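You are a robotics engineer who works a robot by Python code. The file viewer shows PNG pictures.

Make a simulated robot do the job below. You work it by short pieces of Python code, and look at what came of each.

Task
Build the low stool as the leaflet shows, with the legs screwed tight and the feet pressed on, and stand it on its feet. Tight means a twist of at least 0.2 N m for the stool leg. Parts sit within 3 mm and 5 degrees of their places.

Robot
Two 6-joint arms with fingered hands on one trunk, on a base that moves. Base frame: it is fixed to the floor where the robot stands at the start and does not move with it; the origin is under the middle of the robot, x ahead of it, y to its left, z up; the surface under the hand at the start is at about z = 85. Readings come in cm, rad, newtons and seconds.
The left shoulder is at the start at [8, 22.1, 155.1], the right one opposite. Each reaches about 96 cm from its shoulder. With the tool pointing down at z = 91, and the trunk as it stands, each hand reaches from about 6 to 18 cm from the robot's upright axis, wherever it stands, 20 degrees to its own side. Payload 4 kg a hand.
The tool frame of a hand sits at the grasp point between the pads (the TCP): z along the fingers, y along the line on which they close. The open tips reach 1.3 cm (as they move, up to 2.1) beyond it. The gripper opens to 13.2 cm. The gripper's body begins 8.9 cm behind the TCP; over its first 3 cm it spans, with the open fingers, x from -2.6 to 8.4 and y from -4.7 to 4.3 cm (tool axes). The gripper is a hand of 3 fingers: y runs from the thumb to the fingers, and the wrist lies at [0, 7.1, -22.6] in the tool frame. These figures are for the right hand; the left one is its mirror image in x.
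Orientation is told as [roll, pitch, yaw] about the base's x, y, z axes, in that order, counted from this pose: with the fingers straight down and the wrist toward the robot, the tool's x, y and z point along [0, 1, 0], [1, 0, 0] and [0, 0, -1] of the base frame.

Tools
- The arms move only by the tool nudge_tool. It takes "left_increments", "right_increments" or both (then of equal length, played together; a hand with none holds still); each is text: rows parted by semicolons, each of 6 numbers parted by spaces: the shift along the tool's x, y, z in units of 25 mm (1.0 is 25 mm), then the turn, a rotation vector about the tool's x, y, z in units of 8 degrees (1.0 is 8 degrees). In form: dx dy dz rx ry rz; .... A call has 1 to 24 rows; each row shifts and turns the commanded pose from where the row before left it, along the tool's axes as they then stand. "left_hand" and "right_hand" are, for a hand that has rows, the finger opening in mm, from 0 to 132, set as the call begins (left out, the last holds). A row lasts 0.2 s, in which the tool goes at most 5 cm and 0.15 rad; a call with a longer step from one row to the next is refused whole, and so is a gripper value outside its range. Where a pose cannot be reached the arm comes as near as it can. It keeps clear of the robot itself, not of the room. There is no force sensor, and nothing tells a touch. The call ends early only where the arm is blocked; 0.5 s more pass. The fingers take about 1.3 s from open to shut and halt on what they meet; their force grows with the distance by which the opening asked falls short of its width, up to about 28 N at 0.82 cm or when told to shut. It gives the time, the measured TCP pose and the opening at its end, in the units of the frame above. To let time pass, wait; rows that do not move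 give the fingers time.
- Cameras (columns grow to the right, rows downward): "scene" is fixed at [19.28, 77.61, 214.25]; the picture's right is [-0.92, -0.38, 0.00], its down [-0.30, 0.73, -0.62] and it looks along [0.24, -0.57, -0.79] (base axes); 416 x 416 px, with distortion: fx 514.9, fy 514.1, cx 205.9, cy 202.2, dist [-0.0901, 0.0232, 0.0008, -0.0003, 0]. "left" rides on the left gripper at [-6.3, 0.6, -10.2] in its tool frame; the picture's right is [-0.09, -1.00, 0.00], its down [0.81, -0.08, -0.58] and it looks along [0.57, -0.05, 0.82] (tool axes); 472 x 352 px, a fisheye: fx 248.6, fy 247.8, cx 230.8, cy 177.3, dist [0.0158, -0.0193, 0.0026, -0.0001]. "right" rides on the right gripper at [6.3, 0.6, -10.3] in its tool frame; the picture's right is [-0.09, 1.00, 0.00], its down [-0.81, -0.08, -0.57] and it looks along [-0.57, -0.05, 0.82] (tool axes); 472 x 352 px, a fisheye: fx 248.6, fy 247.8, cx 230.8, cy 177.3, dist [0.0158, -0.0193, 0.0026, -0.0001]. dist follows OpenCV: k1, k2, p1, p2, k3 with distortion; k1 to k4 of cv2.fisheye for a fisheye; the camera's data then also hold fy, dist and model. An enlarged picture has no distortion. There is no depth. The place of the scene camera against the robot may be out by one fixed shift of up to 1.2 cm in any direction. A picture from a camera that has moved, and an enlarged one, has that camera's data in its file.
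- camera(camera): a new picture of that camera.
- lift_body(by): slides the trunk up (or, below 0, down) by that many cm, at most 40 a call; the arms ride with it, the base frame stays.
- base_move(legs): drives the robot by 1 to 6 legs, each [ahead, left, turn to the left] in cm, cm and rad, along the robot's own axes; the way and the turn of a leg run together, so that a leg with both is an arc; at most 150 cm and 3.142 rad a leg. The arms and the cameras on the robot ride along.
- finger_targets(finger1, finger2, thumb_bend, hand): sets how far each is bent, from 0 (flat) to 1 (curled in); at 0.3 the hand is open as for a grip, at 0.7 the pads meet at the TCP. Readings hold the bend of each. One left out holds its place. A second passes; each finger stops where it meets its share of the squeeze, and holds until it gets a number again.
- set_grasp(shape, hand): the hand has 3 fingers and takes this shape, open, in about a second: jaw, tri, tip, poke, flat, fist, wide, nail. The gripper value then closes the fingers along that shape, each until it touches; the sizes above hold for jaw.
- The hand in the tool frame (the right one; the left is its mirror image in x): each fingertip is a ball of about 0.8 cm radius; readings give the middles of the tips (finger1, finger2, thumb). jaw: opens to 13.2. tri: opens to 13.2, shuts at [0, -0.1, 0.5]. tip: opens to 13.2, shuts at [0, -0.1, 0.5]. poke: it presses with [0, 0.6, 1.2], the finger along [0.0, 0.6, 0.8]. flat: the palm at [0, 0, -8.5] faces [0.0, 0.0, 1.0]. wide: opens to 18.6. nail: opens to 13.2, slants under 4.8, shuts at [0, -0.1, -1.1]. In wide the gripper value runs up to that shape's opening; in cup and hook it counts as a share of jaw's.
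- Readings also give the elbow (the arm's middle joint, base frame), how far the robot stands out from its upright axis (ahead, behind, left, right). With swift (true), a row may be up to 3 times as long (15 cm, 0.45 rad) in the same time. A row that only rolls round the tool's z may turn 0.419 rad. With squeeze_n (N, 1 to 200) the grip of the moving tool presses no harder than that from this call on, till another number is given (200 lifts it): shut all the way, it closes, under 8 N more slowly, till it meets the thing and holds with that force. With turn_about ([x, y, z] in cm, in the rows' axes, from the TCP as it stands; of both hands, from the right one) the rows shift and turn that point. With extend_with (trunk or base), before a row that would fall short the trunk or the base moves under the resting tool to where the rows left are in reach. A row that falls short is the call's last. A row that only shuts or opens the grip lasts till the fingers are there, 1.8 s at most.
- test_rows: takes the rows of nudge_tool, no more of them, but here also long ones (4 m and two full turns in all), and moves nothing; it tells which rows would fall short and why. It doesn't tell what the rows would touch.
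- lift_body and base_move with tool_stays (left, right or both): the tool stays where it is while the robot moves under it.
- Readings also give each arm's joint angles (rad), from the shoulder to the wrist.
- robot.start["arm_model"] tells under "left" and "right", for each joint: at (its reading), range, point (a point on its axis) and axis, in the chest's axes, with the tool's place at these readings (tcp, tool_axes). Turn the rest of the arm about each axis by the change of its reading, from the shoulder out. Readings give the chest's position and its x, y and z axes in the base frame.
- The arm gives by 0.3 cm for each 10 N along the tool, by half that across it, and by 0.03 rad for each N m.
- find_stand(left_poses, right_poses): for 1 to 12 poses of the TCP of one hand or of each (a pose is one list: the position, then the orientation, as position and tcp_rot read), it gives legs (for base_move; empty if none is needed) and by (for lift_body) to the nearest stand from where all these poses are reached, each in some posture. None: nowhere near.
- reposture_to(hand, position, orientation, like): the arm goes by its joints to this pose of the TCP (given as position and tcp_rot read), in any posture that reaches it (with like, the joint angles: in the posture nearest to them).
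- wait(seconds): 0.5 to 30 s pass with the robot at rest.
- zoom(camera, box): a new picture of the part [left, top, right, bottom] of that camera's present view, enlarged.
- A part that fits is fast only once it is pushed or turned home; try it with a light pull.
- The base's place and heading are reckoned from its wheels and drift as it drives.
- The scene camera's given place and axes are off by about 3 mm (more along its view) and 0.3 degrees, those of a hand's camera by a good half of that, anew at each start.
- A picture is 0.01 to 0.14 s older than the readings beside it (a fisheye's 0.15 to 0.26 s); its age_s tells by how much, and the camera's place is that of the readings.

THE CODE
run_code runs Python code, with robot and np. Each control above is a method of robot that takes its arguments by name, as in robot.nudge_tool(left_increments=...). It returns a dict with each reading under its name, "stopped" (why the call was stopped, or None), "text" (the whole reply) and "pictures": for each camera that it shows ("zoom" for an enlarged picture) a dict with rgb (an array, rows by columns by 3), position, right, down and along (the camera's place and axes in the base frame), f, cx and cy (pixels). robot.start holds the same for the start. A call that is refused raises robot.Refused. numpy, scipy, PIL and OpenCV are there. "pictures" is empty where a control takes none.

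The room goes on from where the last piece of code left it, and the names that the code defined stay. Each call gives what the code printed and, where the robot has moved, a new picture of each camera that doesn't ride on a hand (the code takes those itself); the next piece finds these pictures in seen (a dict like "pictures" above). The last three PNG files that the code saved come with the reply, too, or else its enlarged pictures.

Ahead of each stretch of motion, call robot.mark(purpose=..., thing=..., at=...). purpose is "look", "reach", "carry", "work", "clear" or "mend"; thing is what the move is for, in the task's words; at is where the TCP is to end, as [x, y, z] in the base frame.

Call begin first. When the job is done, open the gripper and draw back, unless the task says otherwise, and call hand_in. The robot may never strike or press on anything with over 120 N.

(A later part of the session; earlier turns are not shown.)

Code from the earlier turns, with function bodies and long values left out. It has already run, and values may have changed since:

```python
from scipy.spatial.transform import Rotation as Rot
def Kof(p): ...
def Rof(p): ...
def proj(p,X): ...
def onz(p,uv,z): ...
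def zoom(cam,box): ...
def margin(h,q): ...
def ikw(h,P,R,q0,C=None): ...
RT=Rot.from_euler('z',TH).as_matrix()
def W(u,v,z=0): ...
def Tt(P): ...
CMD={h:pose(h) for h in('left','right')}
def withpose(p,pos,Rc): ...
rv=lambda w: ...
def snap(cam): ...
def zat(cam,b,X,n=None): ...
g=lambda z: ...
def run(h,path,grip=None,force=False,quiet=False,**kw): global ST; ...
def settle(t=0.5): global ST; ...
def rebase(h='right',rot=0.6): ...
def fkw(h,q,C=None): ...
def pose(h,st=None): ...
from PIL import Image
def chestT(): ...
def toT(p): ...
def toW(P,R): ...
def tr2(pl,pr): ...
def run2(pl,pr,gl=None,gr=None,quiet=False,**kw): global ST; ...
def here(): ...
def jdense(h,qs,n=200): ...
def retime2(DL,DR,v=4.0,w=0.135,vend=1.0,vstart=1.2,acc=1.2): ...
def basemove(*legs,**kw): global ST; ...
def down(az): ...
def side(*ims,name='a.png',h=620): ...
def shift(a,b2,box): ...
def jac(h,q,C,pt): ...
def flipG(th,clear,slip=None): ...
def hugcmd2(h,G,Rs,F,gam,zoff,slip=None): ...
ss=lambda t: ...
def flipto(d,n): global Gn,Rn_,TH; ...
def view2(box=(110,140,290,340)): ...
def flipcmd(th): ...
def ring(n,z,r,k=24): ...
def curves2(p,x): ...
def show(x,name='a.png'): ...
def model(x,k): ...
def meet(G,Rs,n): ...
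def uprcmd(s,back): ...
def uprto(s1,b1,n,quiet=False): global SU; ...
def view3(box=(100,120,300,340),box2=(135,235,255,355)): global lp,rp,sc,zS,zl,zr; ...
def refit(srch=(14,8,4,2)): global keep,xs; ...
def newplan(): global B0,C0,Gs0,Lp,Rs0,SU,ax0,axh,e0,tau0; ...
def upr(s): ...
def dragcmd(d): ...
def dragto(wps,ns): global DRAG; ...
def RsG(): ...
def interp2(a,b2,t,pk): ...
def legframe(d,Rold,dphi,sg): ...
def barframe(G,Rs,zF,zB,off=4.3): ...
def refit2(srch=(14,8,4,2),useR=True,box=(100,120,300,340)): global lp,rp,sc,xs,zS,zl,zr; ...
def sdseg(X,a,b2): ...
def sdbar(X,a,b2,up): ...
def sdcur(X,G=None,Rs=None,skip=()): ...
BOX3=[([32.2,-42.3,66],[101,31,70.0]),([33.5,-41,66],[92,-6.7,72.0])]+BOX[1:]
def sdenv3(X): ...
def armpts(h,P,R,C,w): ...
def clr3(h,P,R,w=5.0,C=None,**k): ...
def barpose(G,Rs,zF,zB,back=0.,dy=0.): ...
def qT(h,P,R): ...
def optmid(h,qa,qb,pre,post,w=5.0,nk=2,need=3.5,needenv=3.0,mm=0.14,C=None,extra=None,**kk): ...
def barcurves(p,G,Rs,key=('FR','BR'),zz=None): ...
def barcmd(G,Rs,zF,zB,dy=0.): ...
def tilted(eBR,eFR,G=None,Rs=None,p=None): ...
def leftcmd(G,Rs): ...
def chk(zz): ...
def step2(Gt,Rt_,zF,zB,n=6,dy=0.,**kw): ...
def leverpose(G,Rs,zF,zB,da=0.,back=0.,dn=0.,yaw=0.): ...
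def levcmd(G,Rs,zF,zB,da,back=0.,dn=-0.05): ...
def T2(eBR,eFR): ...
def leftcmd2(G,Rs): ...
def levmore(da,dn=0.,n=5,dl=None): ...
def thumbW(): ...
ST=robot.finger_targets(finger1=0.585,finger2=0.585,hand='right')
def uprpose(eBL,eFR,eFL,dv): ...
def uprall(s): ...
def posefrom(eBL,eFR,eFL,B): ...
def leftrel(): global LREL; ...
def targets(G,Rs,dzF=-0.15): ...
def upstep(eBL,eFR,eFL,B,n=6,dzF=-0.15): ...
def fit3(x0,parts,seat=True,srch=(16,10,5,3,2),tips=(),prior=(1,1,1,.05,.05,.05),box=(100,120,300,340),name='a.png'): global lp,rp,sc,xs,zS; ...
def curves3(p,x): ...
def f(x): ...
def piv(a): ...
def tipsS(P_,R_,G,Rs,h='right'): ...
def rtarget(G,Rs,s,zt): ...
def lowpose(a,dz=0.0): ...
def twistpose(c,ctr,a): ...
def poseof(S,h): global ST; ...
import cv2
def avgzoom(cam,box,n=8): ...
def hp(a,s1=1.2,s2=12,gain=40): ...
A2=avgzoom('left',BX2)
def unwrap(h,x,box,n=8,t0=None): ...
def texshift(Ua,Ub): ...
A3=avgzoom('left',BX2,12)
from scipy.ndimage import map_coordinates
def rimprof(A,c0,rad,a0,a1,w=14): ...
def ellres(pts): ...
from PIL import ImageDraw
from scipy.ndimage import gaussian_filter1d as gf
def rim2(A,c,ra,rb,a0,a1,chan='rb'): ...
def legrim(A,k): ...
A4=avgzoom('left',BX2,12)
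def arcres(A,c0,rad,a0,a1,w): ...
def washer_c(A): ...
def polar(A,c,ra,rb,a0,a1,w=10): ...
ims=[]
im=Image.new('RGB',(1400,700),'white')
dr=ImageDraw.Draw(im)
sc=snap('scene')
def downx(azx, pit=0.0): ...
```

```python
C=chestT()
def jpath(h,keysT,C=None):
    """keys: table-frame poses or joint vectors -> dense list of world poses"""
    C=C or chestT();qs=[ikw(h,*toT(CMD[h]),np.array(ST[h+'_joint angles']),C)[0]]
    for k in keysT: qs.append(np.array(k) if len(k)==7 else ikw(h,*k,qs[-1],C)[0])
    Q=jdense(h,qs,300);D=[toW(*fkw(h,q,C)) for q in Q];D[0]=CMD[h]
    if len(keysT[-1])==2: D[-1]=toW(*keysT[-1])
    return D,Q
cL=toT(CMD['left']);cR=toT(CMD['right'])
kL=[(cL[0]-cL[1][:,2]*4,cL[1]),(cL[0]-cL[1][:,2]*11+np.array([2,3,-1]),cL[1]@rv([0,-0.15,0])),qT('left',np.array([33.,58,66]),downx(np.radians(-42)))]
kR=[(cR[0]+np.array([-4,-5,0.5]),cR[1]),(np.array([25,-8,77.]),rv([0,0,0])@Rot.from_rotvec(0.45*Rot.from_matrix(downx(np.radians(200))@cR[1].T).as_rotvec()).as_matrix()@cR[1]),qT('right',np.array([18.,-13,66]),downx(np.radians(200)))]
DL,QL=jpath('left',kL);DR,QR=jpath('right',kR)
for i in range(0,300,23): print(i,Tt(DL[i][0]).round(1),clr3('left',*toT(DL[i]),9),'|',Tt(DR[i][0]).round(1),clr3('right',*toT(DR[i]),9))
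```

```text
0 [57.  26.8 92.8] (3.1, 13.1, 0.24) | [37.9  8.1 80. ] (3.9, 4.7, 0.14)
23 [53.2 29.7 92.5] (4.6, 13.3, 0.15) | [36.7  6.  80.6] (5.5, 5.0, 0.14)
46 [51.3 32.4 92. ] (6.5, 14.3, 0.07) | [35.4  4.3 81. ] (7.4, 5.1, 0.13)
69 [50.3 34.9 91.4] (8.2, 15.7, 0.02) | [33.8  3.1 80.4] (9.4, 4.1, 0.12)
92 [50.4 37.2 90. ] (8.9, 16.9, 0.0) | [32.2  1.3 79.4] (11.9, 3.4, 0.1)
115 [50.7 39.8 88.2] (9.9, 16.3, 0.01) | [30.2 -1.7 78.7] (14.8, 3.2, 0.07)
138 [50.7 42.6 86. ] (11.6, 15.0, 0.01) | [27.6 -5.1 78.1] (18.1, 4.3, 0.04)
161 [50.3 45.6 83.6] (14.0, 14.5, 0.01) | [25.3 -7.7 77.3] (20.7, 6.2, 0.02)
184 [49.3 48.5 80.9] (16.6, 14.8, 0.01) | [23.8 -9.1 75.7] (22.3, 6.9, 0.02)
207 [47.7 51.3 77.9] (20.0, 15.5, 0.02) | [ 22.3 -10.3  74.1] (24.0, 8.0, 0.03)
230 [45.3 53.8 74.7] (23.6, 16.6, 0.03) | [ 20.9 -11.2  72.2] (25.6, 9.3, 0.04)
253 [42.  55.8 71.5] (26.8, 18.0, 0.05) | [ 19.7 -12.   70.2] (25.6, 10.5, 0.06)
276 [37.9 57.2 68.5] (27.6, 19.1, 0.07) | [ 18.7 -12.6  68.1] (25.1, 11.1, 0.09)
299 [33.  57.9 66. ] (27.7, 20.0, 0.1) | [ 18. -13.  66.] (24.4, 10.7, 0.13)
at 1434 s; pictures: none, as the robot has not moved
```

```python
robot.mark(purpose='clear',thing='stool leg BL',at=[float(v) for v in CMD['left'][0]+W(-39,9.4,0)-W(0,0,0)])
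cL=toT(CMD['left']);cR=toT(CMD['right'])
pl=[toW(cL[0]-cL[1][:,2]*d,cL[1]) for d in(0,0,0.2,0.8,1.8,2.8,3.4)];pr=[toW(cR[0]+np.array([-0.6,-0.8,0])*d,cR[1]) for d in(0.3,0.9,1.6,2.2,2.6,2.9,3.0)]
run2(pl,pr,gl=100,gr=100)
basemove([-40,0,0]);settle();rebase('left');rebase('right')
sc=snap('scene');side(g(zoom('scene',(190,200,406,416))),name='a.png',h=950)
```

```text
Traceback (most recent call last):
  File "code538", line 4, in <module>
    run2(pl,pr,gl=100,gr=100)
    ~~~~^^^^^^^^^^^^^^^^^^^^^
  File "code373", line 13, in run2
    if 'every row is in reach' not in t: raise RuntimeError(t)
                                         ^^^^^^^^^^^^^^^^^^^^^
RuntimeError: right hand would fall short: row 3, 4, 5 (row 3: the arm would meet the robot's body; short by 0.7 cm and 0.0 rad; the last pose is in reach with the trunk moved by 30.0 cm; with extend_with the robot looks for a place from which the rows are in reach)
left fingertips at the last pose, as now bent (base frame): [[59.7, 12.4, 91.5], [59.5, 12.5, 93.9], [62.0, 14.5, 92.5]]
right fingertips at the last pose, as now bent (base frame): [[36.9, -1.5, 80.7], [37.6, -2.8, 82.6], [38.8, -7.9, 76.7]]
at 1434 s; pictures: scene
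```

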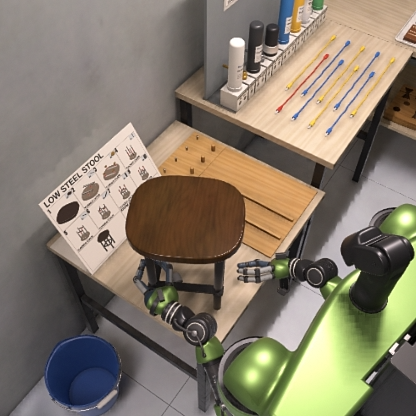

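```python
run('left',pl,grip=100)
basemove([-40,0,0]);settle();rebase('left');rebase('right')
sc=snap('scene');side(g(zoom('scene',(190,200,406,416))),name='a.png',h=950)
lp=snap('left');rp=snap('right')
Image.fromarray(np.hstack([g(lp),g(rp)])).resize((1700,634),Image.LANCZOS).save('b.png')
```

```text
left t=1438.0 tab [53.992 28.807 92.73 ] yaw_t -127.2 err [-0.271  0.018  0.244] [-0.007 -0.004  0.003] w 9.99 chest z 115.0 stopped: None
right t=1440.7 tab [-1.291 17.    79.92 ] yaw_t 120.1 err [-0.044 -0.098  0.118] [-0.004 -0.    -0.005] w 6.27 chest z 114.9 stopped: None
left t=1440.7 tab [15.221 37.445 92.56 ] yaw_t -127.9 err [-0.231 -0.1    0.235] [-0.004  0.001  0.004] w 9.99 chest z 114.9 stopped: None
base [-39.153  38.493  -0.251] chest axes: [[0.8804, -0.4742, -0.0016], [0.4742, 0.8804, 0.0], [0.0014, -0.0007, 1.0]]
at 1441 s; pictures: scene, a.png, b.png
```

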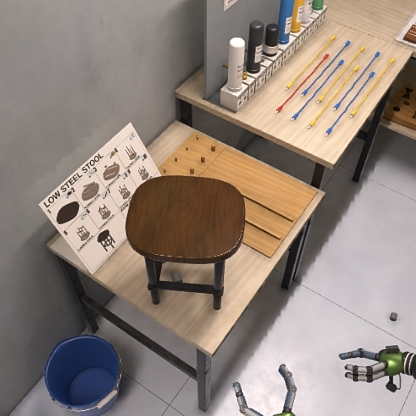

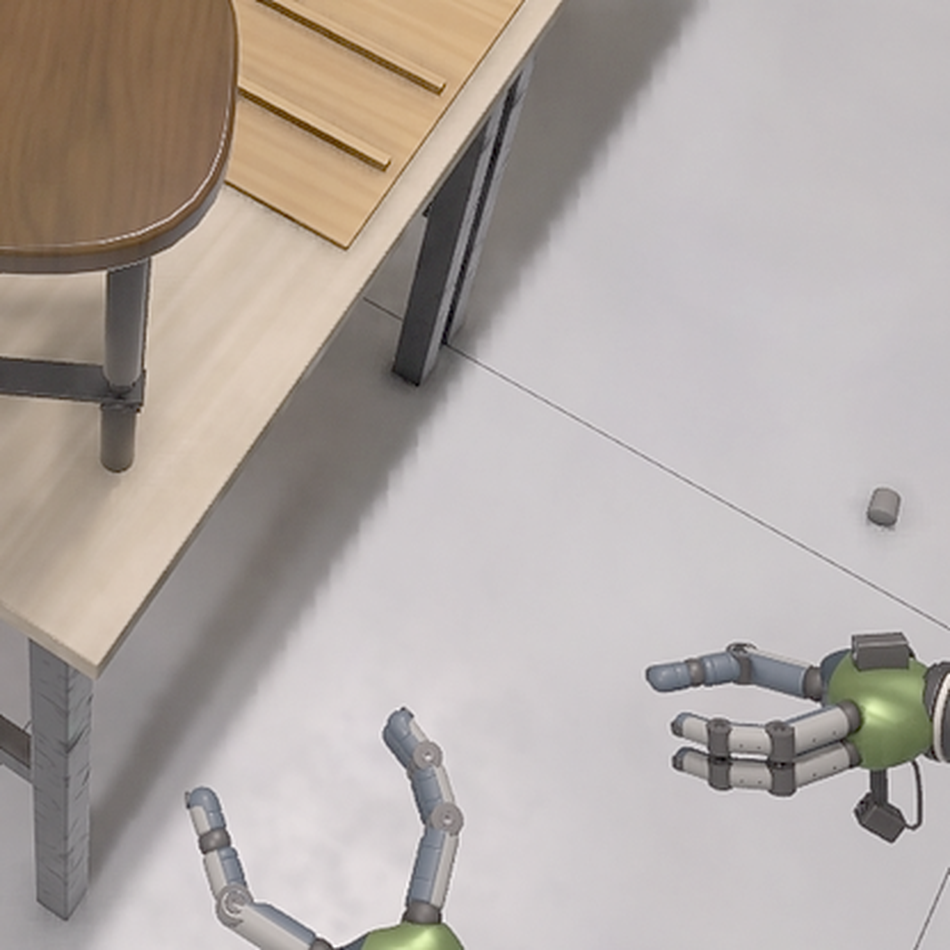

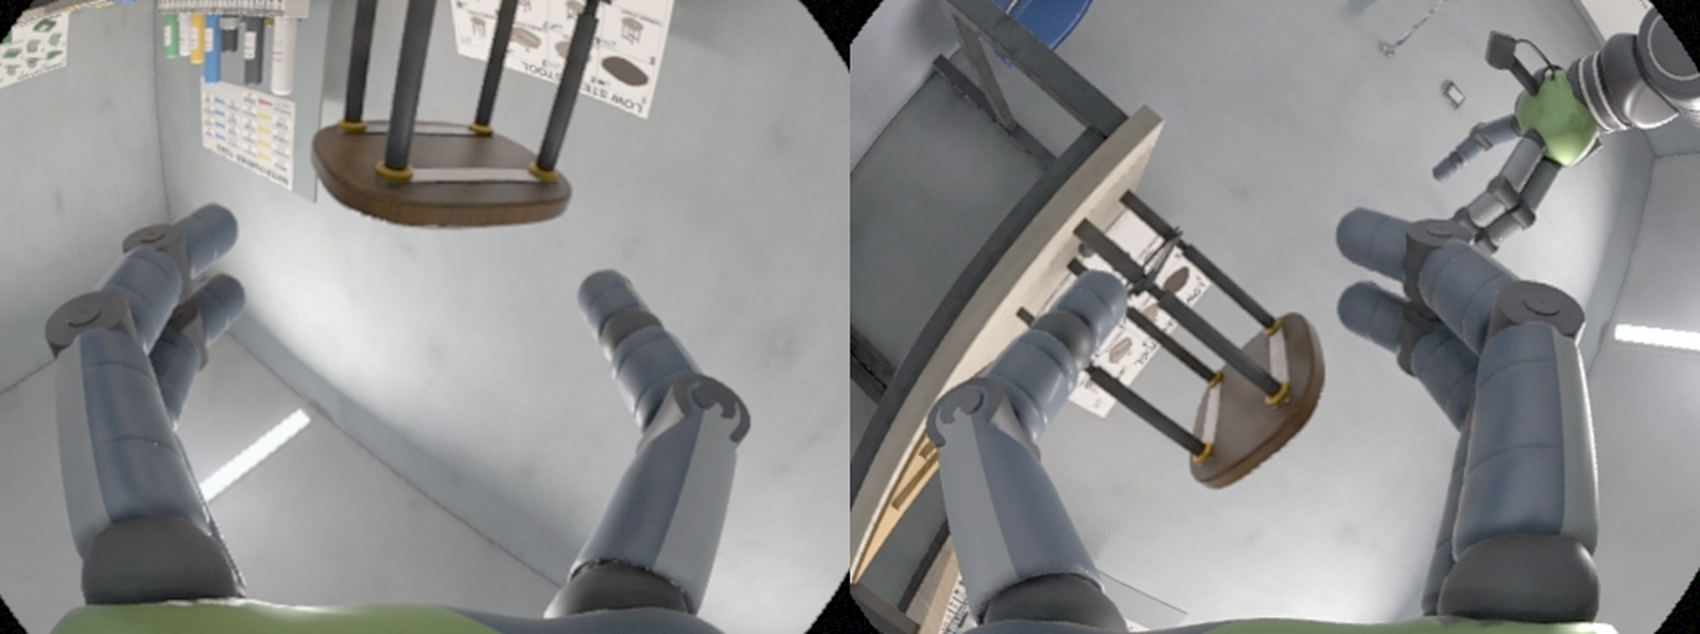

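```python
F1=Tt(onz(sc,(391.0,315.3),1.56));print(F1)
side(g(zoom('scene',(286,100,416,230))),g(zoom('scene',(296,210,416,330))),name='a.png',h=800)
side(g(zoom('right',(0,0,130,130))),g(zoom('right',(0,100,90,250))),name='b.png',h=750)
side(g(zoom('scene',(375,300,407,332))),g(zoom('scene',(230,130,330,230))),name='c.png',h=600)
```

```text
[-10.583 -51.371   1.56 ]
at 1441 s; pictures: a.png, b.png, c.png
```

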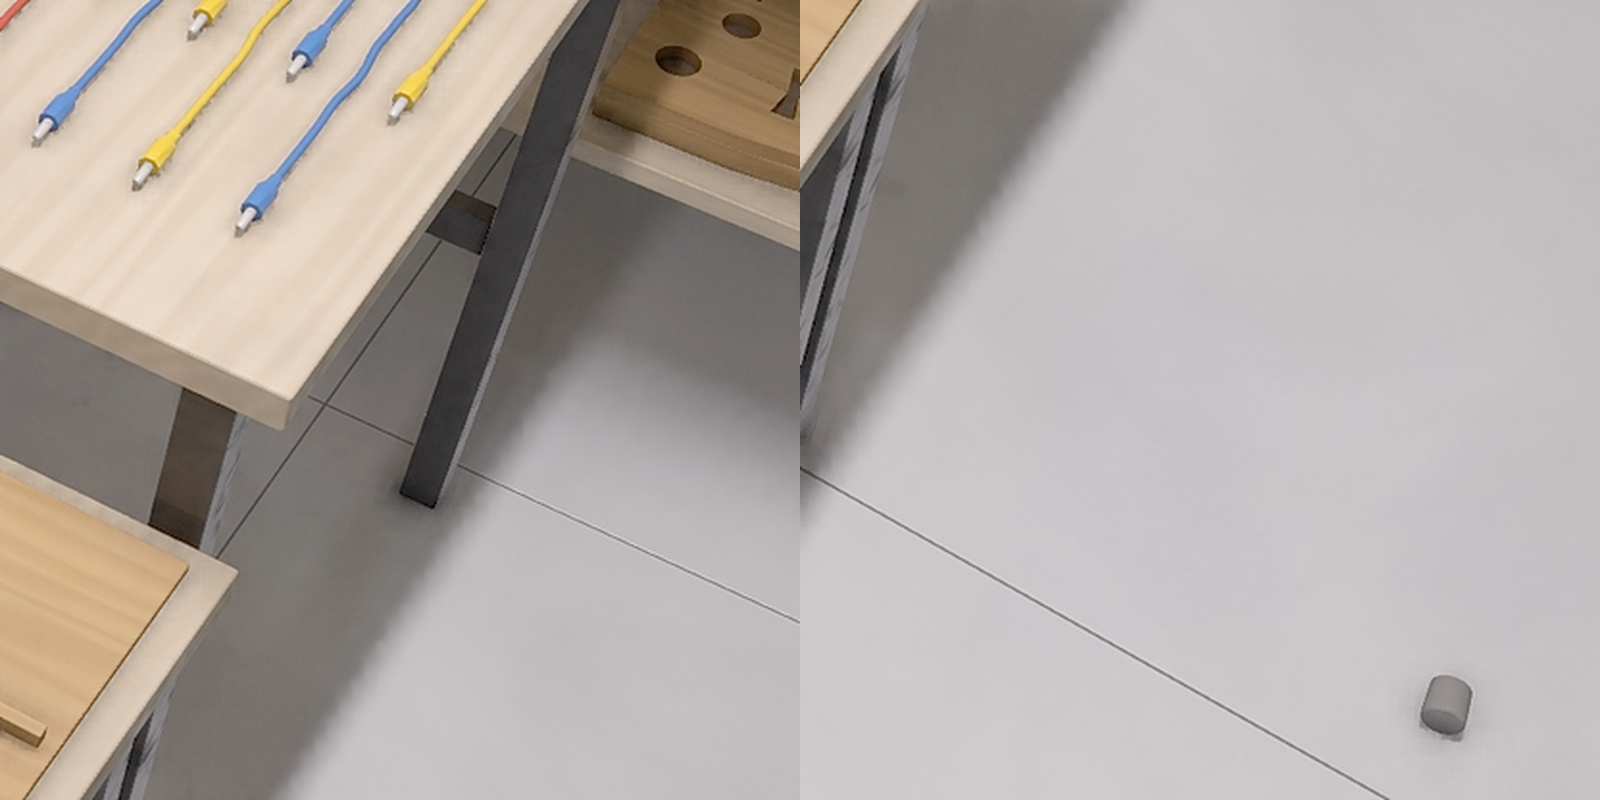

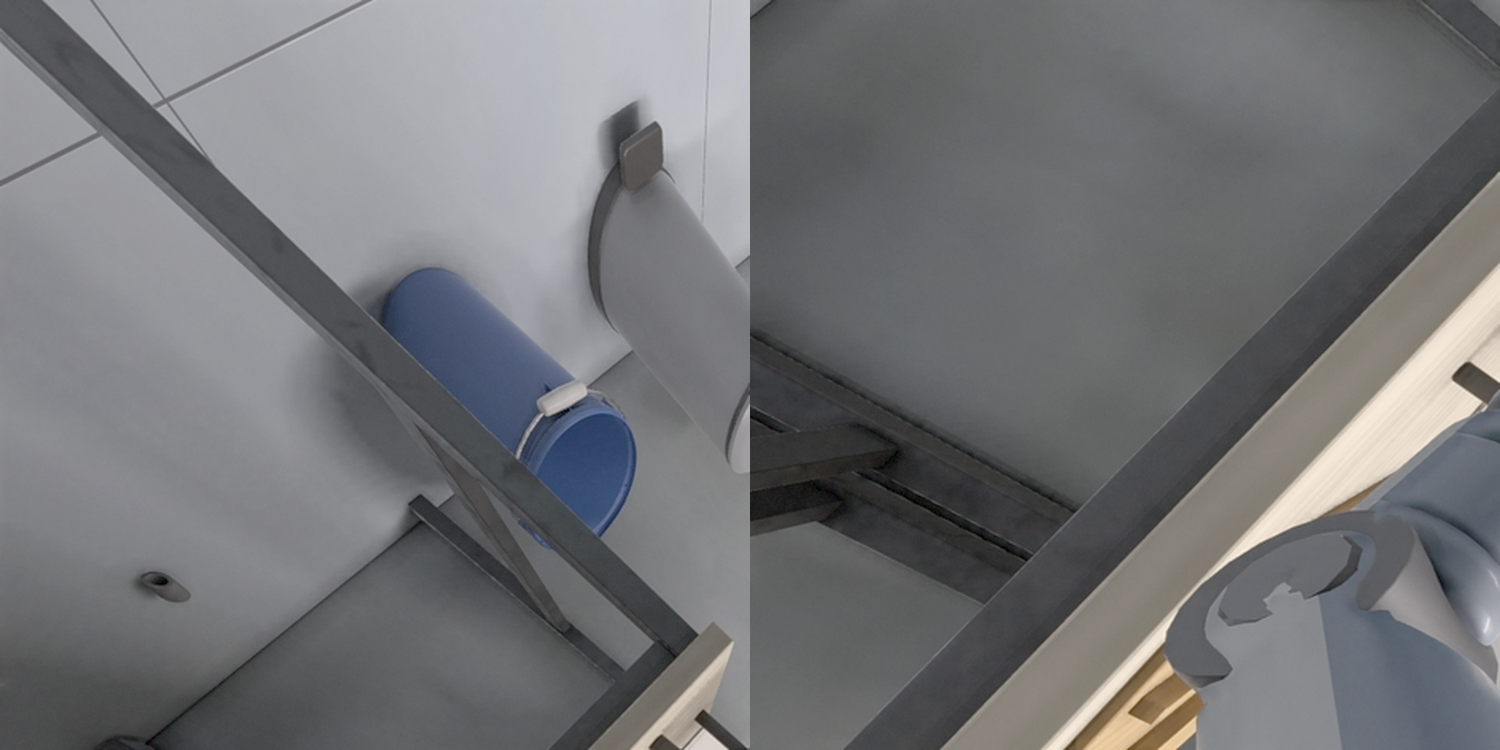

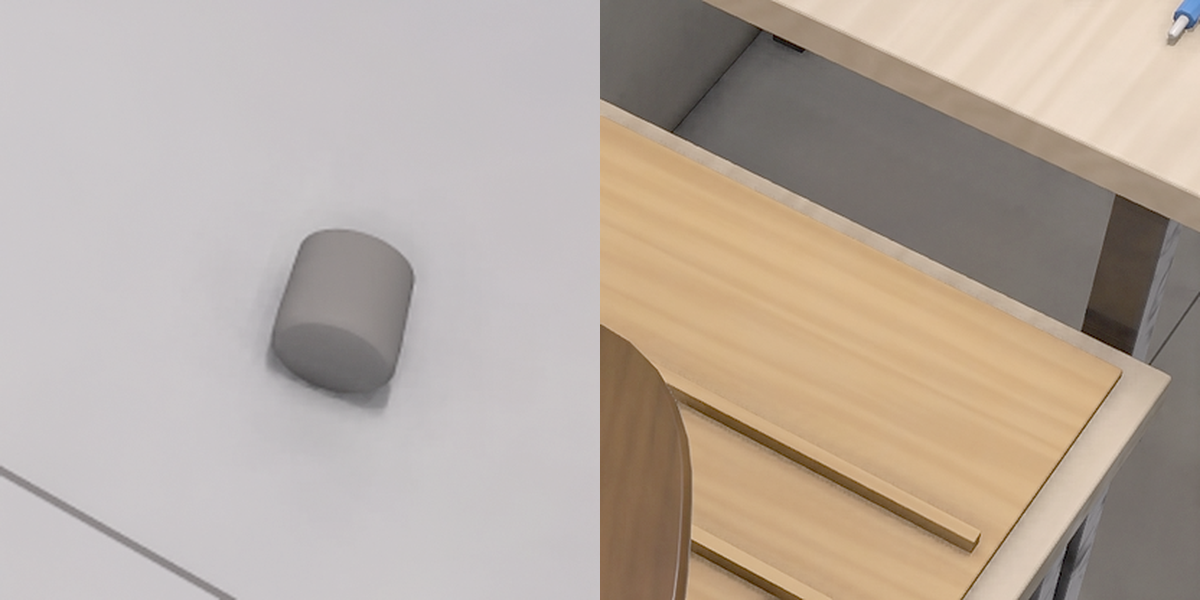

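```python
rp=snap('right');z=withpose(zoom('right',(0,0,130,130)),rp['position'],Rof(rp));H_=z['rgb'].shape[0]
F2=Tt(onz(z,(165/750*H_,586/750*H_),1.56));print(F2, 'bin',Tt(onz(z,(595/750*H_,240/750*H_),0)),Tt(onz(z,(620/750*H_,330/750*H_),0)),Tt(onz(z,(630/750*H_,120/750*H_),0)),'bucket',Tt(onz(z,(400/750*H_,280/750*H_),0)))
side(g(zat('right',rp,W(*F2),26)),g(zoom('right',(60,0,190,70))),name='a.png',h=600)
print(here(),ST['stands out'])
```

```text
[79.781 -9.607  1.56 ] bin [79.519 84.005  0.   ] [96.072 86.951  0.   ] [69.143 95.401  0.   ] bucket [69.035 46.947  0.   ]
[-39.231  38.432  -0.251] [57.1, 29.0, 31.7, 30.4]
at 1441 s; pictures: a.png
```

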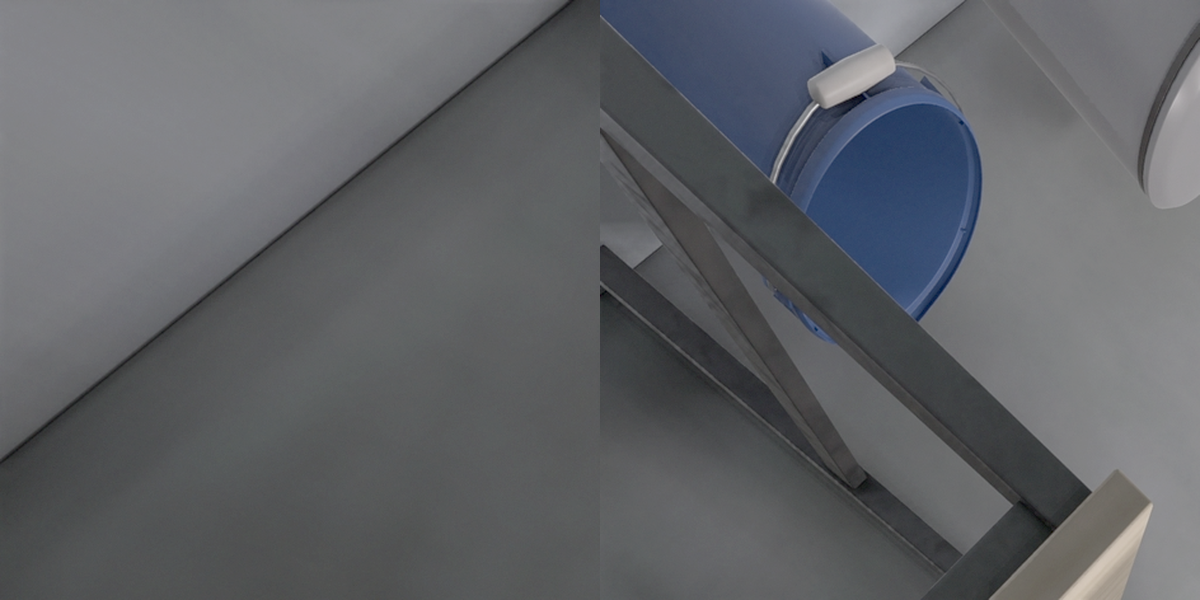

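```python
BOX3.append(([68,82,0],[100,115,45]))
def inchest(p,R_=None):
    c,A=chestT();return c+A@np.array(p,float),A@(down(0) if R_ is None else R_)
tL=inchest([44,24,-56]);tR=inchest([44,-24,-56])
qL=qT('left',*tL);qR=qT('right',*tR);print(qL,qR)
DL,QL=jpath('left',[qL]);DR,QR=jpath('right',[qR])
for i in range(0,300,37): print(i,Tt(DL[i][0]).round(1),clr3('left',*toT(DL[i]),9),'|',Tt(DR[i][0]).round(1),clr3('right',*toT(DR[i]),9))
pl,pr=retime2(DL,DR);print(len(pl),tr2(pl,pr))
robot.mark(purpose='look',thing='lost feet and sleeve on the floor',at=[float(v) for v in pr[-1][0]])
run2(pl,pr,gl=110,gr=110);settle()
lp=snap('left');rp=snap('right')
side(g(zoom('left',(0,0,472,352))),g(zoom('right',(0,0,472,352))),name='a.png',h=700)
```

```text
[ 0.041  0.145  0.     1.622 -0.042 -2.468 -0.064] [ 0.047  0.146  0.     1.621 -0.049 -2.467 -0.075]
0 [15.2 37.4 92.6] (27.0, 27.2, 0.17) | [-1.5 17.  80. ] (36.8, 31.1, 0.14)
37 [19.  40.4 86.8] (26.7, 22.2, 0.27) | [-0.  16.7 75.2] (36.7, 29.9, 0.24)
74 [21.3 43.3 80.6] (25.6, 17.6, 0.36) | [ 1.2 15.8 70.6] (35.2, 29.5, 0.34)
111 [22.1 45.8 74.3] (26.5, 14.5, 0.46) | [ 1.9 14.5 66.4] (33.6, 26.9, 0.44)
148 [21.4 47.8 68.6] (28.3, 14.5, 0.42) | [ 2.2 12.9 62.7] (32.6, 25.5, 0.35)
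185 [19.4 49.2 63.8] (30.0, 16.1, 0.2) | [ 1.8 10.9 59.9] (32.9, 25.1, 0.15)
222 [16.5 50.  60.4] (32.4, 18.1, -0.01) | [ 0.8  8.8 58. ] (33.7, 25.3, -0.05)
259 [13.1 50.4 58.6] (32.8, 20.3, -0.23) | [-0.7  6.5 57.5] (35.0, 26.1, -0.25)
296 [ 9.6 50.7 58.7] (32.1, 21.4, -0.44) | [-2.5  4.4 58.6] (32.3, 25.1, -0.44)
20 left hand would fall short: row 15, 16, 17, 18, 19, 20 (row 15: joint 5 at its end (1 is at the shoulder); short by 1.3 cm and 0.087 rad; the last pose is in reach with the trunk moved by 15.0 cm; with extend_with the robot looks for a place from which the rows are in reach)
right hand would fall short: row 15, 16, 17, 18, 19, 20 (row 15: joint 5 at its end (1 is at the shoulder); short by 1.2 cm and 0.122 rad; the last pose is in reach with the trunk moved by 15.0 cm; with extend_with the robot looks for a place from which the rows are in reach)
left fingertips at the last pose, as now bent (base frame): [[26.9, 41.9, 58.2], [28.0, 44.0, 58.1], [17.2, 48.4, 58.3]]
right fingertips at the last pose, as now bent (base frame): [[2.7, 3.1, 58.2], [1.6, 1.0, 58.2], [-4.6, 5.7, 58.4]]
Traceback (most recent call last):
  File "code542", line 10, in <module>
    run2(pl,pr,gl=110,gr=110);settle()
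    ~~~~^^^^^^^^^^^^^^^^^^^^^
  File "code373", line 11, in run2
    if m<0.02: raise RuntimeError('margin %s %s'%(h,m))
               ^^^^^^^^^^^^^^^^^^^^^^^^^^^^^^^^^^^^^^^^
RuntimeError: margin left -0.727
at 1441 s; pictures: scene
```

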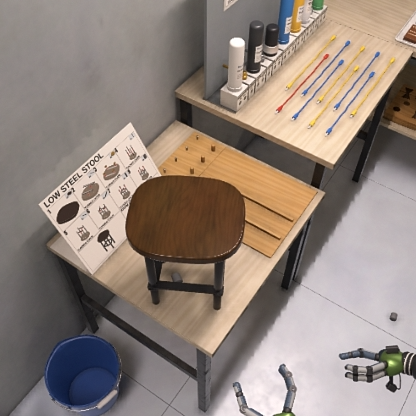

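```python
Rp=rv([0,-0.25,0])@down(0)
tL=inchest([42,27,-64],Rp);tR=inchest([42,-27,-64],Rp)
qL=qT('left',*tL);qR=qT('right',*tR);print(qL,qR,Rp[:,2])
DL,QL=jpath('left',[qL]);DR,QR=jpath('right',[qR])
for i in range(0,300,59): print(i,Tt(DL[i][0]).round(1),clr3('left',*toT(DL[i]),9),'|',Tt(DR[i][0]).round(1),clr3('right',*toT(DR[i]),9))
pl,pr=retime2(DL,DR);print(len(pl),tr2(pl,pr)[:200])
robot.mark(purpose='look',thing='lost feet and sleeve on the floor',at=[float(v) for v in pr[-1][0]])
run2(pl,pr,gl=110,gr=110);settle()
lp=snap('left');rp=snap('right')
side(g(zoom('left',(0,0,472,352))),name='a.png',h=900);side(g(zoom('right',(0,0,472,352))),name='b.png',h=900)
```

```text
[ 0.134 -0.057  0.     1.655 -0.064 -2.045 -0.149] [ 0.14  -0.056  0.     1.654 -0.069 -2.044 -0.159] [ 0.247  0.    -0.969]
0 [15.2 37.4 92.6] (27.0, 27.2, 0.17) | [-1.5 17.  80. ] (36.8, 31.1, 0.14)
59 [19.8 42.3 82.9] (26.7, 19.9, 0.32) | [ 0.2 15.4 72.4] (36.6, 30.2, 0.29)
118 [21.1 47.1 72.6] (28.5, 15.5, 0.46) | [ 1.  12.8 65.2] (34.7, 27.9, 0.44)
177 [19.1 50.9 63. ] (32.2, 18.2, 0.5) | [ 0.5  9.6 58.6] (35.3, 27.2, 0.44)
236 [14.6 53.3 55.5] (37.3, 22.9, 0.24) | [-1.6  5.9 53.5] (38.1, 29.0, 0.21)
295 [ 8.5 54.1 51. ] (40.3, 27.2, -0.02) | [-5.1  2.1 50.9] (40.7, 31.5, -0.02)
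19 left hand would fall short: row 19 (row 19: joint 5 at its end (1 is at the shoulder); short by 0.7 cm and 0.052 rad; the last pose is in reach with the trunk moved by 5.0 cm; with extend_with the rob
Traceback (most recent call last):
  File "code543", line 8, in <module>
    run2(pl,pr,gl=110,gr=110);settle()
    ~~~~^^^^^^^^^^^^^^^^^^^^^
  File "code373", line 11, in run2
    if m<0.02: raise RuntimeError('margin %s %s'%(h,m))
               ^^^^^^^^^^^^^^^^^^^^^^^^^^^^^^^^^^^^^^^^
RuntimeError: margin left -0.049
at 1441 s; pictures: scene
```

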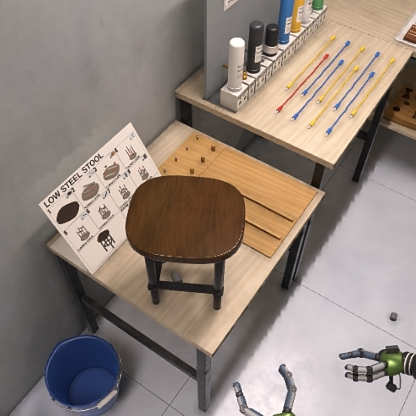

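```python
qL=np.array([0.2,-0.08,0,1.6,-0.064,-1.83,-0.15]);qR=qL.copy()
DL,QL=jpath('left',[qL]);DR,QR=jpath('right',[qR])
for i in(100,200,299): print(i,Tt(DL[i][0]).round(1),clr3('left',*toT(DL[i]),9),'|',Tt(DR[i][0]).round(1),clr3('right',*toT(DR[i]),9),toT(DR[i])[1][:,2])
pl,pr=retime2(DL,DR);print(len(pl),tr2(pl,pr)[:200])
robot.mark(purpose='look',thing='lost feet and sleeve on the floor',at=[float(v) for v in pr[-1][0]])
run2(pl,pr,gl=110,gr=110);settle()
lp=snap('left');rp=snap('right')
side(g(zoom('left',(0,0,472,352))),name='a.png',h=900);side(g(zoom('right',(0,0,472,352))),name='b.png',h=900)
```

```text
100 [21.5 45.8 75.6] (27.4, 15.9, 0.44) | [ 1.4 12.5 67.2] (35.1, 28.4, 0.42) [ 0.85   0.421 -0.317]
200 [19.1 53.2 59. ] (34.5, 20.1, 0.54) | [ 0.8  6.1 55.5] (36.5, 27.4, 0.49) [ 0.739  0.166 -0.653]
299 [10.3 56.2 48.1] (43.1, 29.4, 0.18) | [-4.4 -0.9 48.2] (42.9, 32.3, 0.18) [ 0.353 -0.129 -0.927]
18 every row is in reach
left fingertips at the last pose, as now bent (base frame): [[29.2, 47.3, 49.8], [30.3, 49.5, 49.7], [19.9, 53.1, 45.5]]
right fingertips at the last pose, as now bent (base fram
left t=1446.1 tab [10.383 56.12  48.1  ] yaw_t -11.6 err [ 0.056 -0.107 -0.032] [-0.001 -0.002  0.002] w 11.01 chest z 114.8 stopped: None
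right t=1446.1 tab [-4.295 -0.958 47.96 ] yaw_t -17.0 err [ 0.057 -0.042 -0.207] [-0.    -0.003  0.002] w 11.0 chest z 114.8 stopped: None
at 1447 s; pictures: scene, a.png, b.png
```

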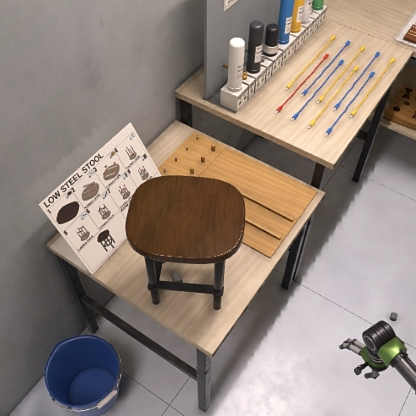

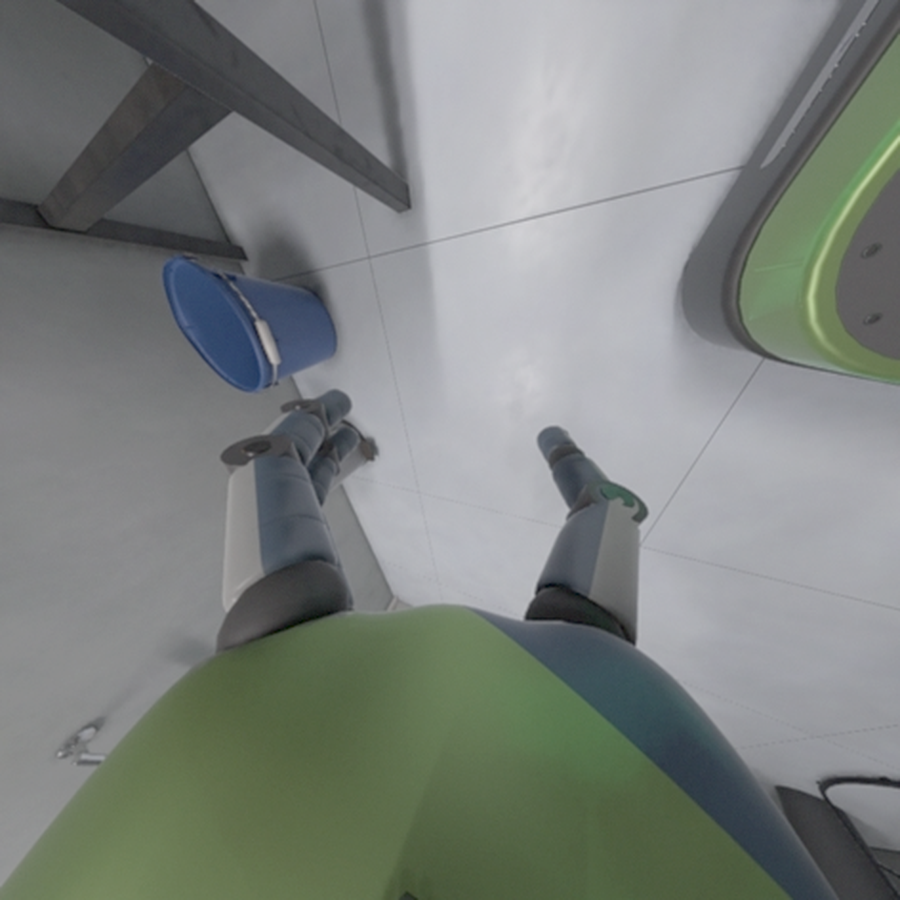

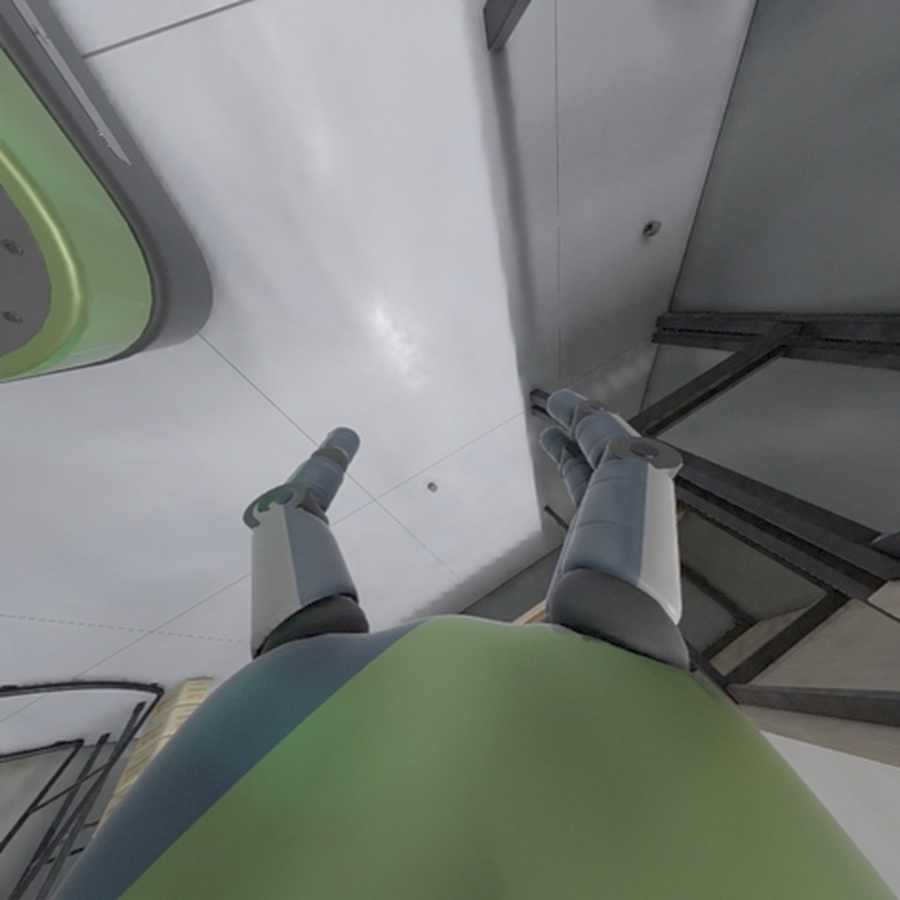

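```python
def tiles(cam):
    bp=snap(cam);out=[]
    Wd,H=(416,416) if cam=='scene' else (472,352);n=118
    for u in np.linspace(0,Wd-n,5 if cam!='scene' else 4):
        for v in np.linspace(0,H-n,4): out.append(withpose(zoom(cam,(u,v,u+n,v+n)),bp['position'],Rof(bp)))
    out.append(withpose(zoom(cam,(0,0,Wd,H)),bp['position'],Rof(bp)));return out
def ortho(ts,ur=(-160,110),vr=(-170,170),res=0.25,z=1.0):
    us=np.arange(ur[1],ur[0],-res);vs=np.arange(vr[1],vr[0],-res);UU,VV=np.meshgrid(us,vs,indexing='ij');X=np.stack([UU,VV,0*UU+z],-1).reshape(-1,3)@RT.T
    img=np.zeros(UU.shape+(3,),np.uint8);best=np.zeros(UU.shape)
    for t in ts:
        c=(X-t['position'])@Rof(t);K=Kof(t);ok=c[:,2]>1;uv=np.c_[K[0,0]*c[:,0]/np.maximum(c[:,2],1)+K[0,2],K[1,1]*c[:,1]/np.maximum(c[:,2],1)+K[1,2]].reshape(UU.shape+(2,)).astype(np.float32)
        h_,w_=t['rgb'].shape[:2];ok=ok.reshape(UU.shape)&(uv[...,0]>0)&(uv[...,0]<w_-1)&(uv[...,1]>0)&(uv[...,1]<h_-1)&(K[0,0]>best)
        img[ok]=cv2.remap(g(t),uv[...,0],uv[...,1],cv2.INTER_LINEAR)[ok];best[ok]=K[0,0]
    im=Image.fromarray(img);d=ImageDraw.Draw(im)
    for u in range(int(ur[0])//50*50+50,int(ur[1]),50):
        for v in range(int(vr[0])//50*50+50,int(vr[1]),50): d.text(((vr[1]-v)/res-2,(ur[1]-u)/res-5),'+%d,%d'%(u,v),fill=(255,0,0))
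    return im
print(W(10,20,30),RT@np.array([10,20,30]))
TLf=tiles('left');TRt=tiles('right')
ortho(TLf,ur=(-150,110),vr=(-30,260)).save('a.png');ortho(TRt,ur=(-150,110),vr=(-220,70)).save('b.png')
```

```text
[13.94  17.484 30.   ] [13.94  17.484 30.   ]
at 1447 s; pictures: a.png, b.png
```

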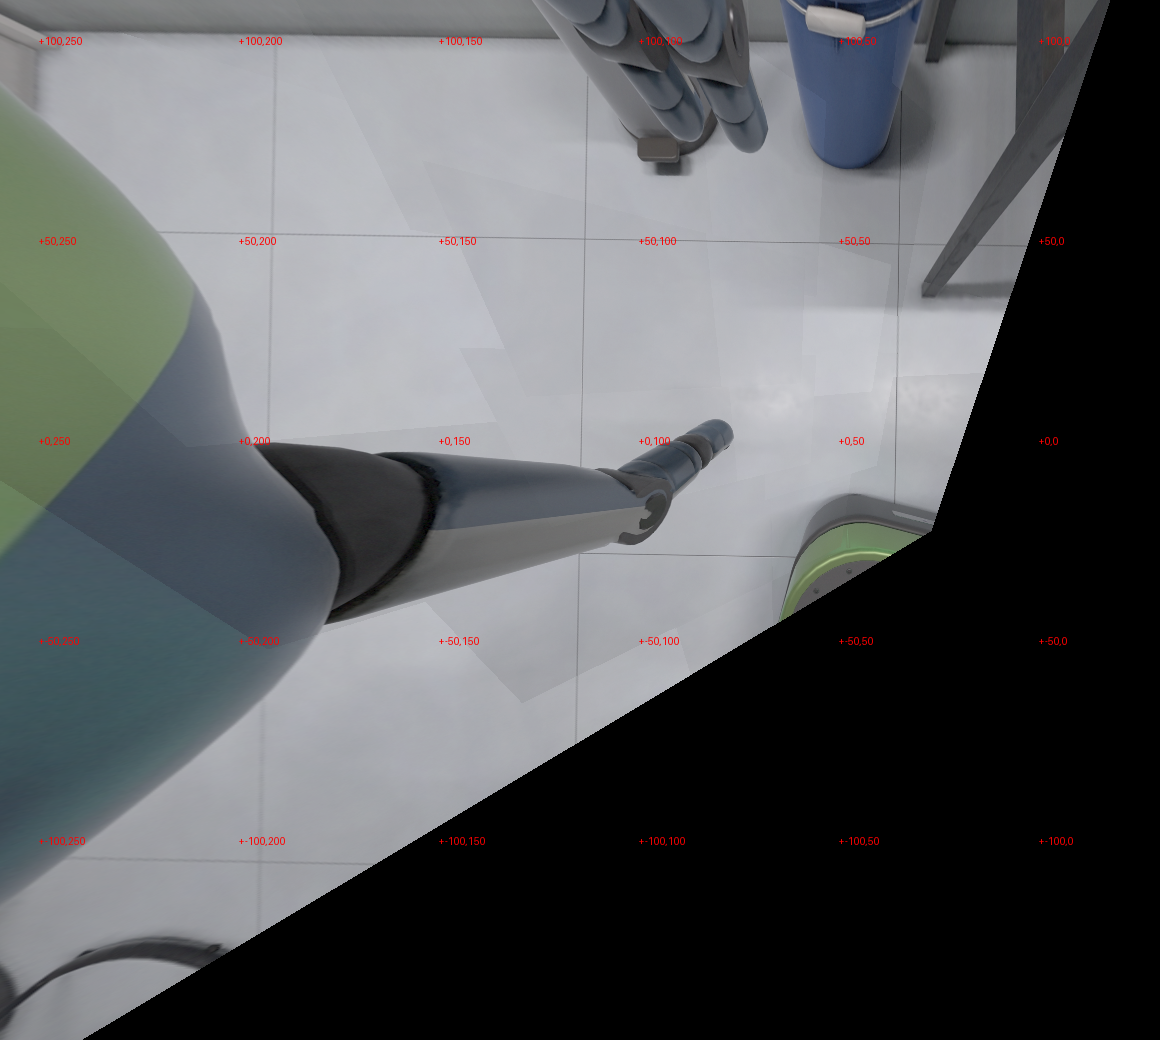

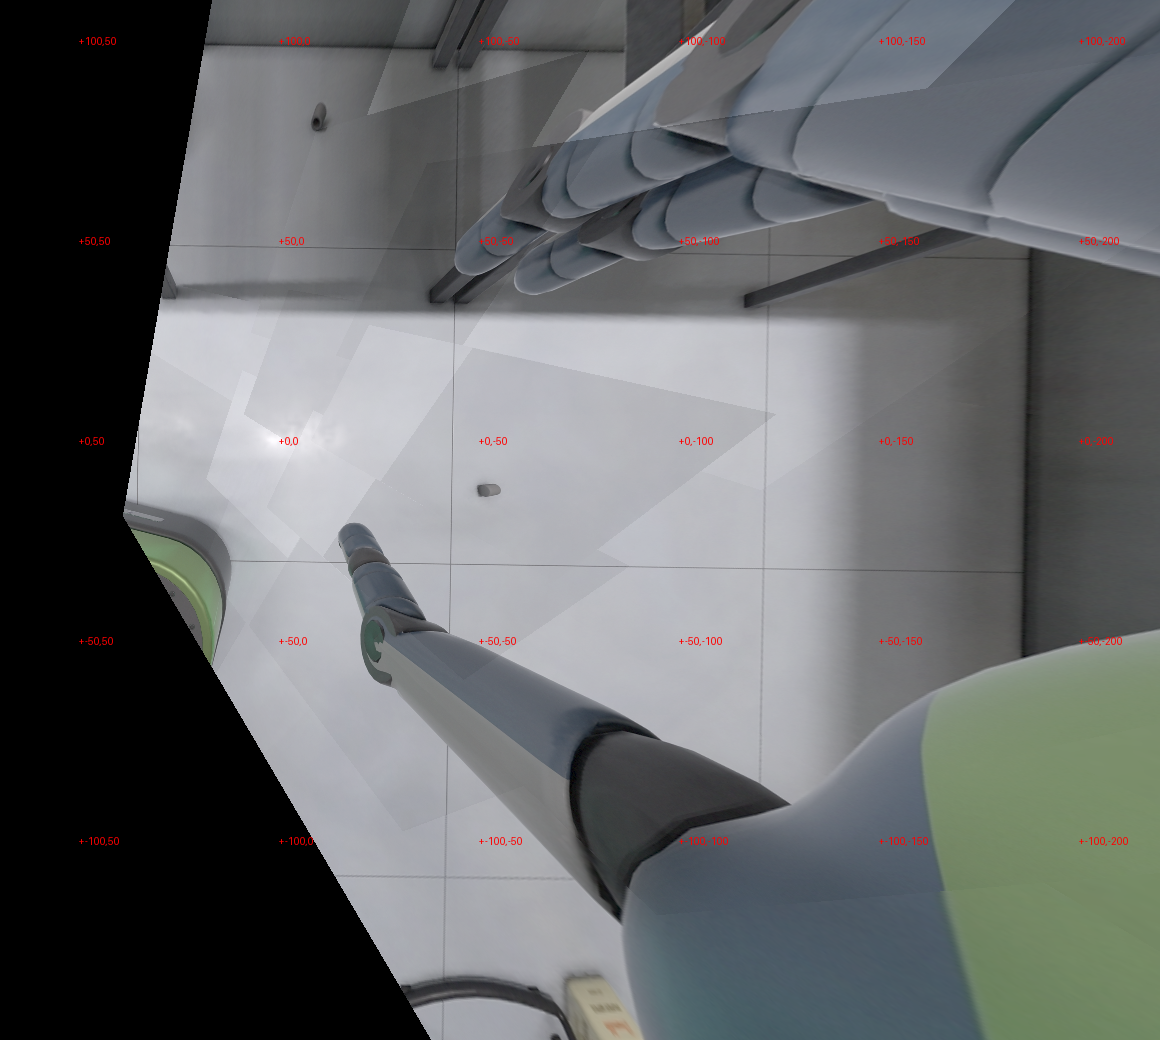

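```python
CAMT={'right':(np.array([6.3,0.6,-10.3]),np.array([[-0.09,1,0],[-0.81,-0.08,-0.57],[-0.57,-0.05,0.82]]).T),'left':(np.array([-6.3,0.6,-10.2]),np.array([[-0.09,-1,0],[0.81,-0.08,-0.58],[0.57,-0.05,0.82]]).T)}
def segbox(o,X,lo,hi):
    d=X-o;d=np.where(np.abs(d)<1e-9,1e-9,d);t0=(lo-o)/d;t1=(hi-o)/d;a=np.minimum(t0,t1).max(1);b_=np.maximum(t0,t1).min(1);return (a<b_)&(b_>0)&(a<0.999)
def visib(h,P,R,X,C):
    o=P+R@CAMT[h][0];c=(X-o)@(R@CAMT[h][1]);z=np.maximum(c[:,2],1e-3);a=c[:,0]/z*(1 if h=='right' else -1);b_=c[:,1]/z
    ok=(c[:,2]>0)&(np.abs(a)<1.9)&(b_>-1.9)&(b_<0.72+0.3*a*a)&~((a>0.38)&(a<1.05)&(b_>-0.28+np.maximum(0,a-0.6)*0.5))&~((a<-0.38)&(a>-0.92)&(b_>-0.1+(-a-0.45)*0.6))
    c0=np.r_[C[0][:2],0];oc=(o-c0)@C[1];Xc=(X-c0)@C[1]
    ok&=~segbox(oc,Xc,np.array([-27,-26,0]),np.array([26,26,24]))&~segbox(oc,Xc,np.array([-20,-10,0]),np.array([0,10,C[0][2]]))
    for lo,hi in BOX3: ok&=~segbox(o,X,np.array(lo,float),np.array(hi,float))
    ok&=~segbox(o,X,np.array([65,39,0.]),np.array([88,62,28.]))
    return ok
C=chestT();c0=np.r_[C[0][:2],0]
FLo=np.array([[u,v,1.5] for u in np.arange(-150,99,8) for v in np.arange(-185,250,8)]);k_=np.abs((FLo-c0)@C[1])[:,:2].max(1)>28;FLo=FLo[k_]
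TOP=c0+np.array([[a,b_,26] for a in np.arange(-24,25,4) for b_ in np.arange(-22,23,4) if not(-21<a<1 and abs(b_)<11)])@C[1].T
seenF=visib('left',*toT(pose('left')),FLo,C)|visib('right',*toT(pose('right')),FLo,C)
uvs=proj(sc,FLo@RT.T);sv=(uvs>0).all(1)&(uvs<416).all(1)&(FLo[:,0]>-60)&(FLo[:,1]<80)
for lo,hi in BOX3: sv&=~segbox(Tt(sc['position']),FLo,np.array(lo,float),np.array(hi,float))
seenF|=sv;wF=np.exp(-np.hypot(FLo[:,0]-25,FLo[:,1]-15)/90)*~seenF;wF/=wF.sum();print(seenF.mean())
rng=np.random.default_rng(0);q0=np.array(ST['left_joint angles']);res={}
for h in('left','right'):
    out=[]
    for i in range(2500):
        q=q0+rng.uniform(-1,1,7)*[1.4,0.7,0,0.8,1.6,1.6,1.8];q[0]=abs(q[0])
        if margin(h,q)<0.12: continue
        P,R=fkw(h,q,C)
        if P[2]<35: continue
        vf=visib(h,P,R,FLo,C);vt=visib(h,P,R,TOP,C);out.append((wF[vf].sum()+0.5*vt.mean()-0.05*np.abs(q-q0).max(),q,vf,vt,P))
    out.sort(key=lambda t:-t[0]);res[h]=out
    for o in out[:5]: print(h,round(o[0],2),o[1].round(2),round(wF[o[2]].sum(),2),round(o[3].mean(),2),((o[4]-c0)@C[1]).round(0))
```

```text
0.4401634559252773
left 0.55 [ 0.4  -0.26  0.    1.71  0.51 -1.82  1.11] 0.25 0.74 [30. 28. 47.]
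left 0.55 [ 0.46  0.26  0.    0.92  0.84 -1.87  1.64] 0.21 0.86 [38. 27. 47.]
left 0.55 [ 1.18  0.13  0.    0.89 -0.95 -1.49 -1.9 ] 0.28 0.72 [ 5. 49. 41.]
left 0.52 [ 0.37 -0.13  0.    2.14  0.97 -1.88  1.57] 0.23 0.76 [43. 23. 68.]
left 0.51 [ 0.13 -0.25  0.    1.86  0.45 -1.81  1.34] 0.23 0.7 [34. 24. 52.]
right 0.56 [ 0.44 -0.46  0.    1.7   0.82 -1.77  0.92] 0.24 0.74 [ 23. -17.  45.]
right 0.53 [ 0.76 -0.65  0.    2.21  0.33 -1.61  1.25] 0.3 0.6 [ 19. -34.  55.]
right 0.52 [ 0.15  0.21  0.    0.91 -0.27 -1.7  -1.71] 0.22 0.77 [ 35. -23.  42.]
right 0.51 [ 0.92 -0.26  0.    1.54  0.27 -1.53  1.04] 0.28 0.58 [ 21. -42.  41.]
right 0.5 [ 0.44 -0.69  0.    1.94  0.83 -1.76  1.58] 0.22 0.74 [ 11. -13.  50.]
at 1447 s; pictures: none, as the robot has not moved
```

```python
qL=np.array([0.5,-0.28,0,1.8,0.55,-1.8,1.15]);qR=np.array([0.7,-0.42,0,1.95,0.5,-1.72,1.2])
DL,QL=jpath('left',[qL]);DR,QR=jpath('right',[qR])
vl=visib('left',*toT(DL[-1]),FLo,C);vr_=visib('right',*toT(DR[-1]),FLo,C);print(wF[vl|vr_].sum(),(visib('left',*toT(DL[-1]),TOP,C)|visib('right',*toT(DR[-1]),TOP,C)).mean(),(toT(DL[-1])[0]-c0)@C[1],(toT(DR[-1])[0]-c0)@C[1])
pl,pr=retime2(DL,DR);print(len(pl),tr2(pl,pr)[:100])
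robot.mark(purpose='look',thing='lost foot and sleeve: base top and floor behind',at=[float(v) for v in pr[-1][0]])
run2(pl,pr);settle()
TLf2=tiles('left');TRt2=tiles('right')
side(g(TLf2[-1]),name='a.png',h=900);side(g(TRt2[-1]),name='b.png',h=900)
```

```text
0.4346823704787328 0.8166666666666667 [31.41  30.08  49.192] [ 25.834 -33.29   50.517]
16 right hand would fall short: row 16 (row 16: the arm would meet the robot's body; short by 0.6 cm an
Traceback (most recent call last):
  File "code547", line 6, in <module>
    run2(pl,pr);settle()
    ~~~~^^^^^^^
  File "code373", line 13, in run2
    if 'every row is in reach' not in t: raise RuntimeError(t)
                                         ^^^^^^^^^^^^^^^^^^^^^
RuntimeError: right hand would fall short: row 16 (row 16: the arm would meet the robot's body; short by 0.6 cm and 0.052 rad; the last pose is in reach with the trunk moved by 5.0 cm; with extend_with the robot looks for a place from which the rows are in reach)
left fingertips at the last pose, as now bent (base frame): [[18.3, 62.0, 49.0], [16.2, 63.1, 48.9], [11.6, 51.2, 48.1]]
right fingertips at the last pose, as now bent (base frame): [[-24.2, -1.5, 51.0], [-25.9, 0.3, 50.8], [-16.0, 8.1, 48.9]]
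at 1447 s; pictures: scene
```

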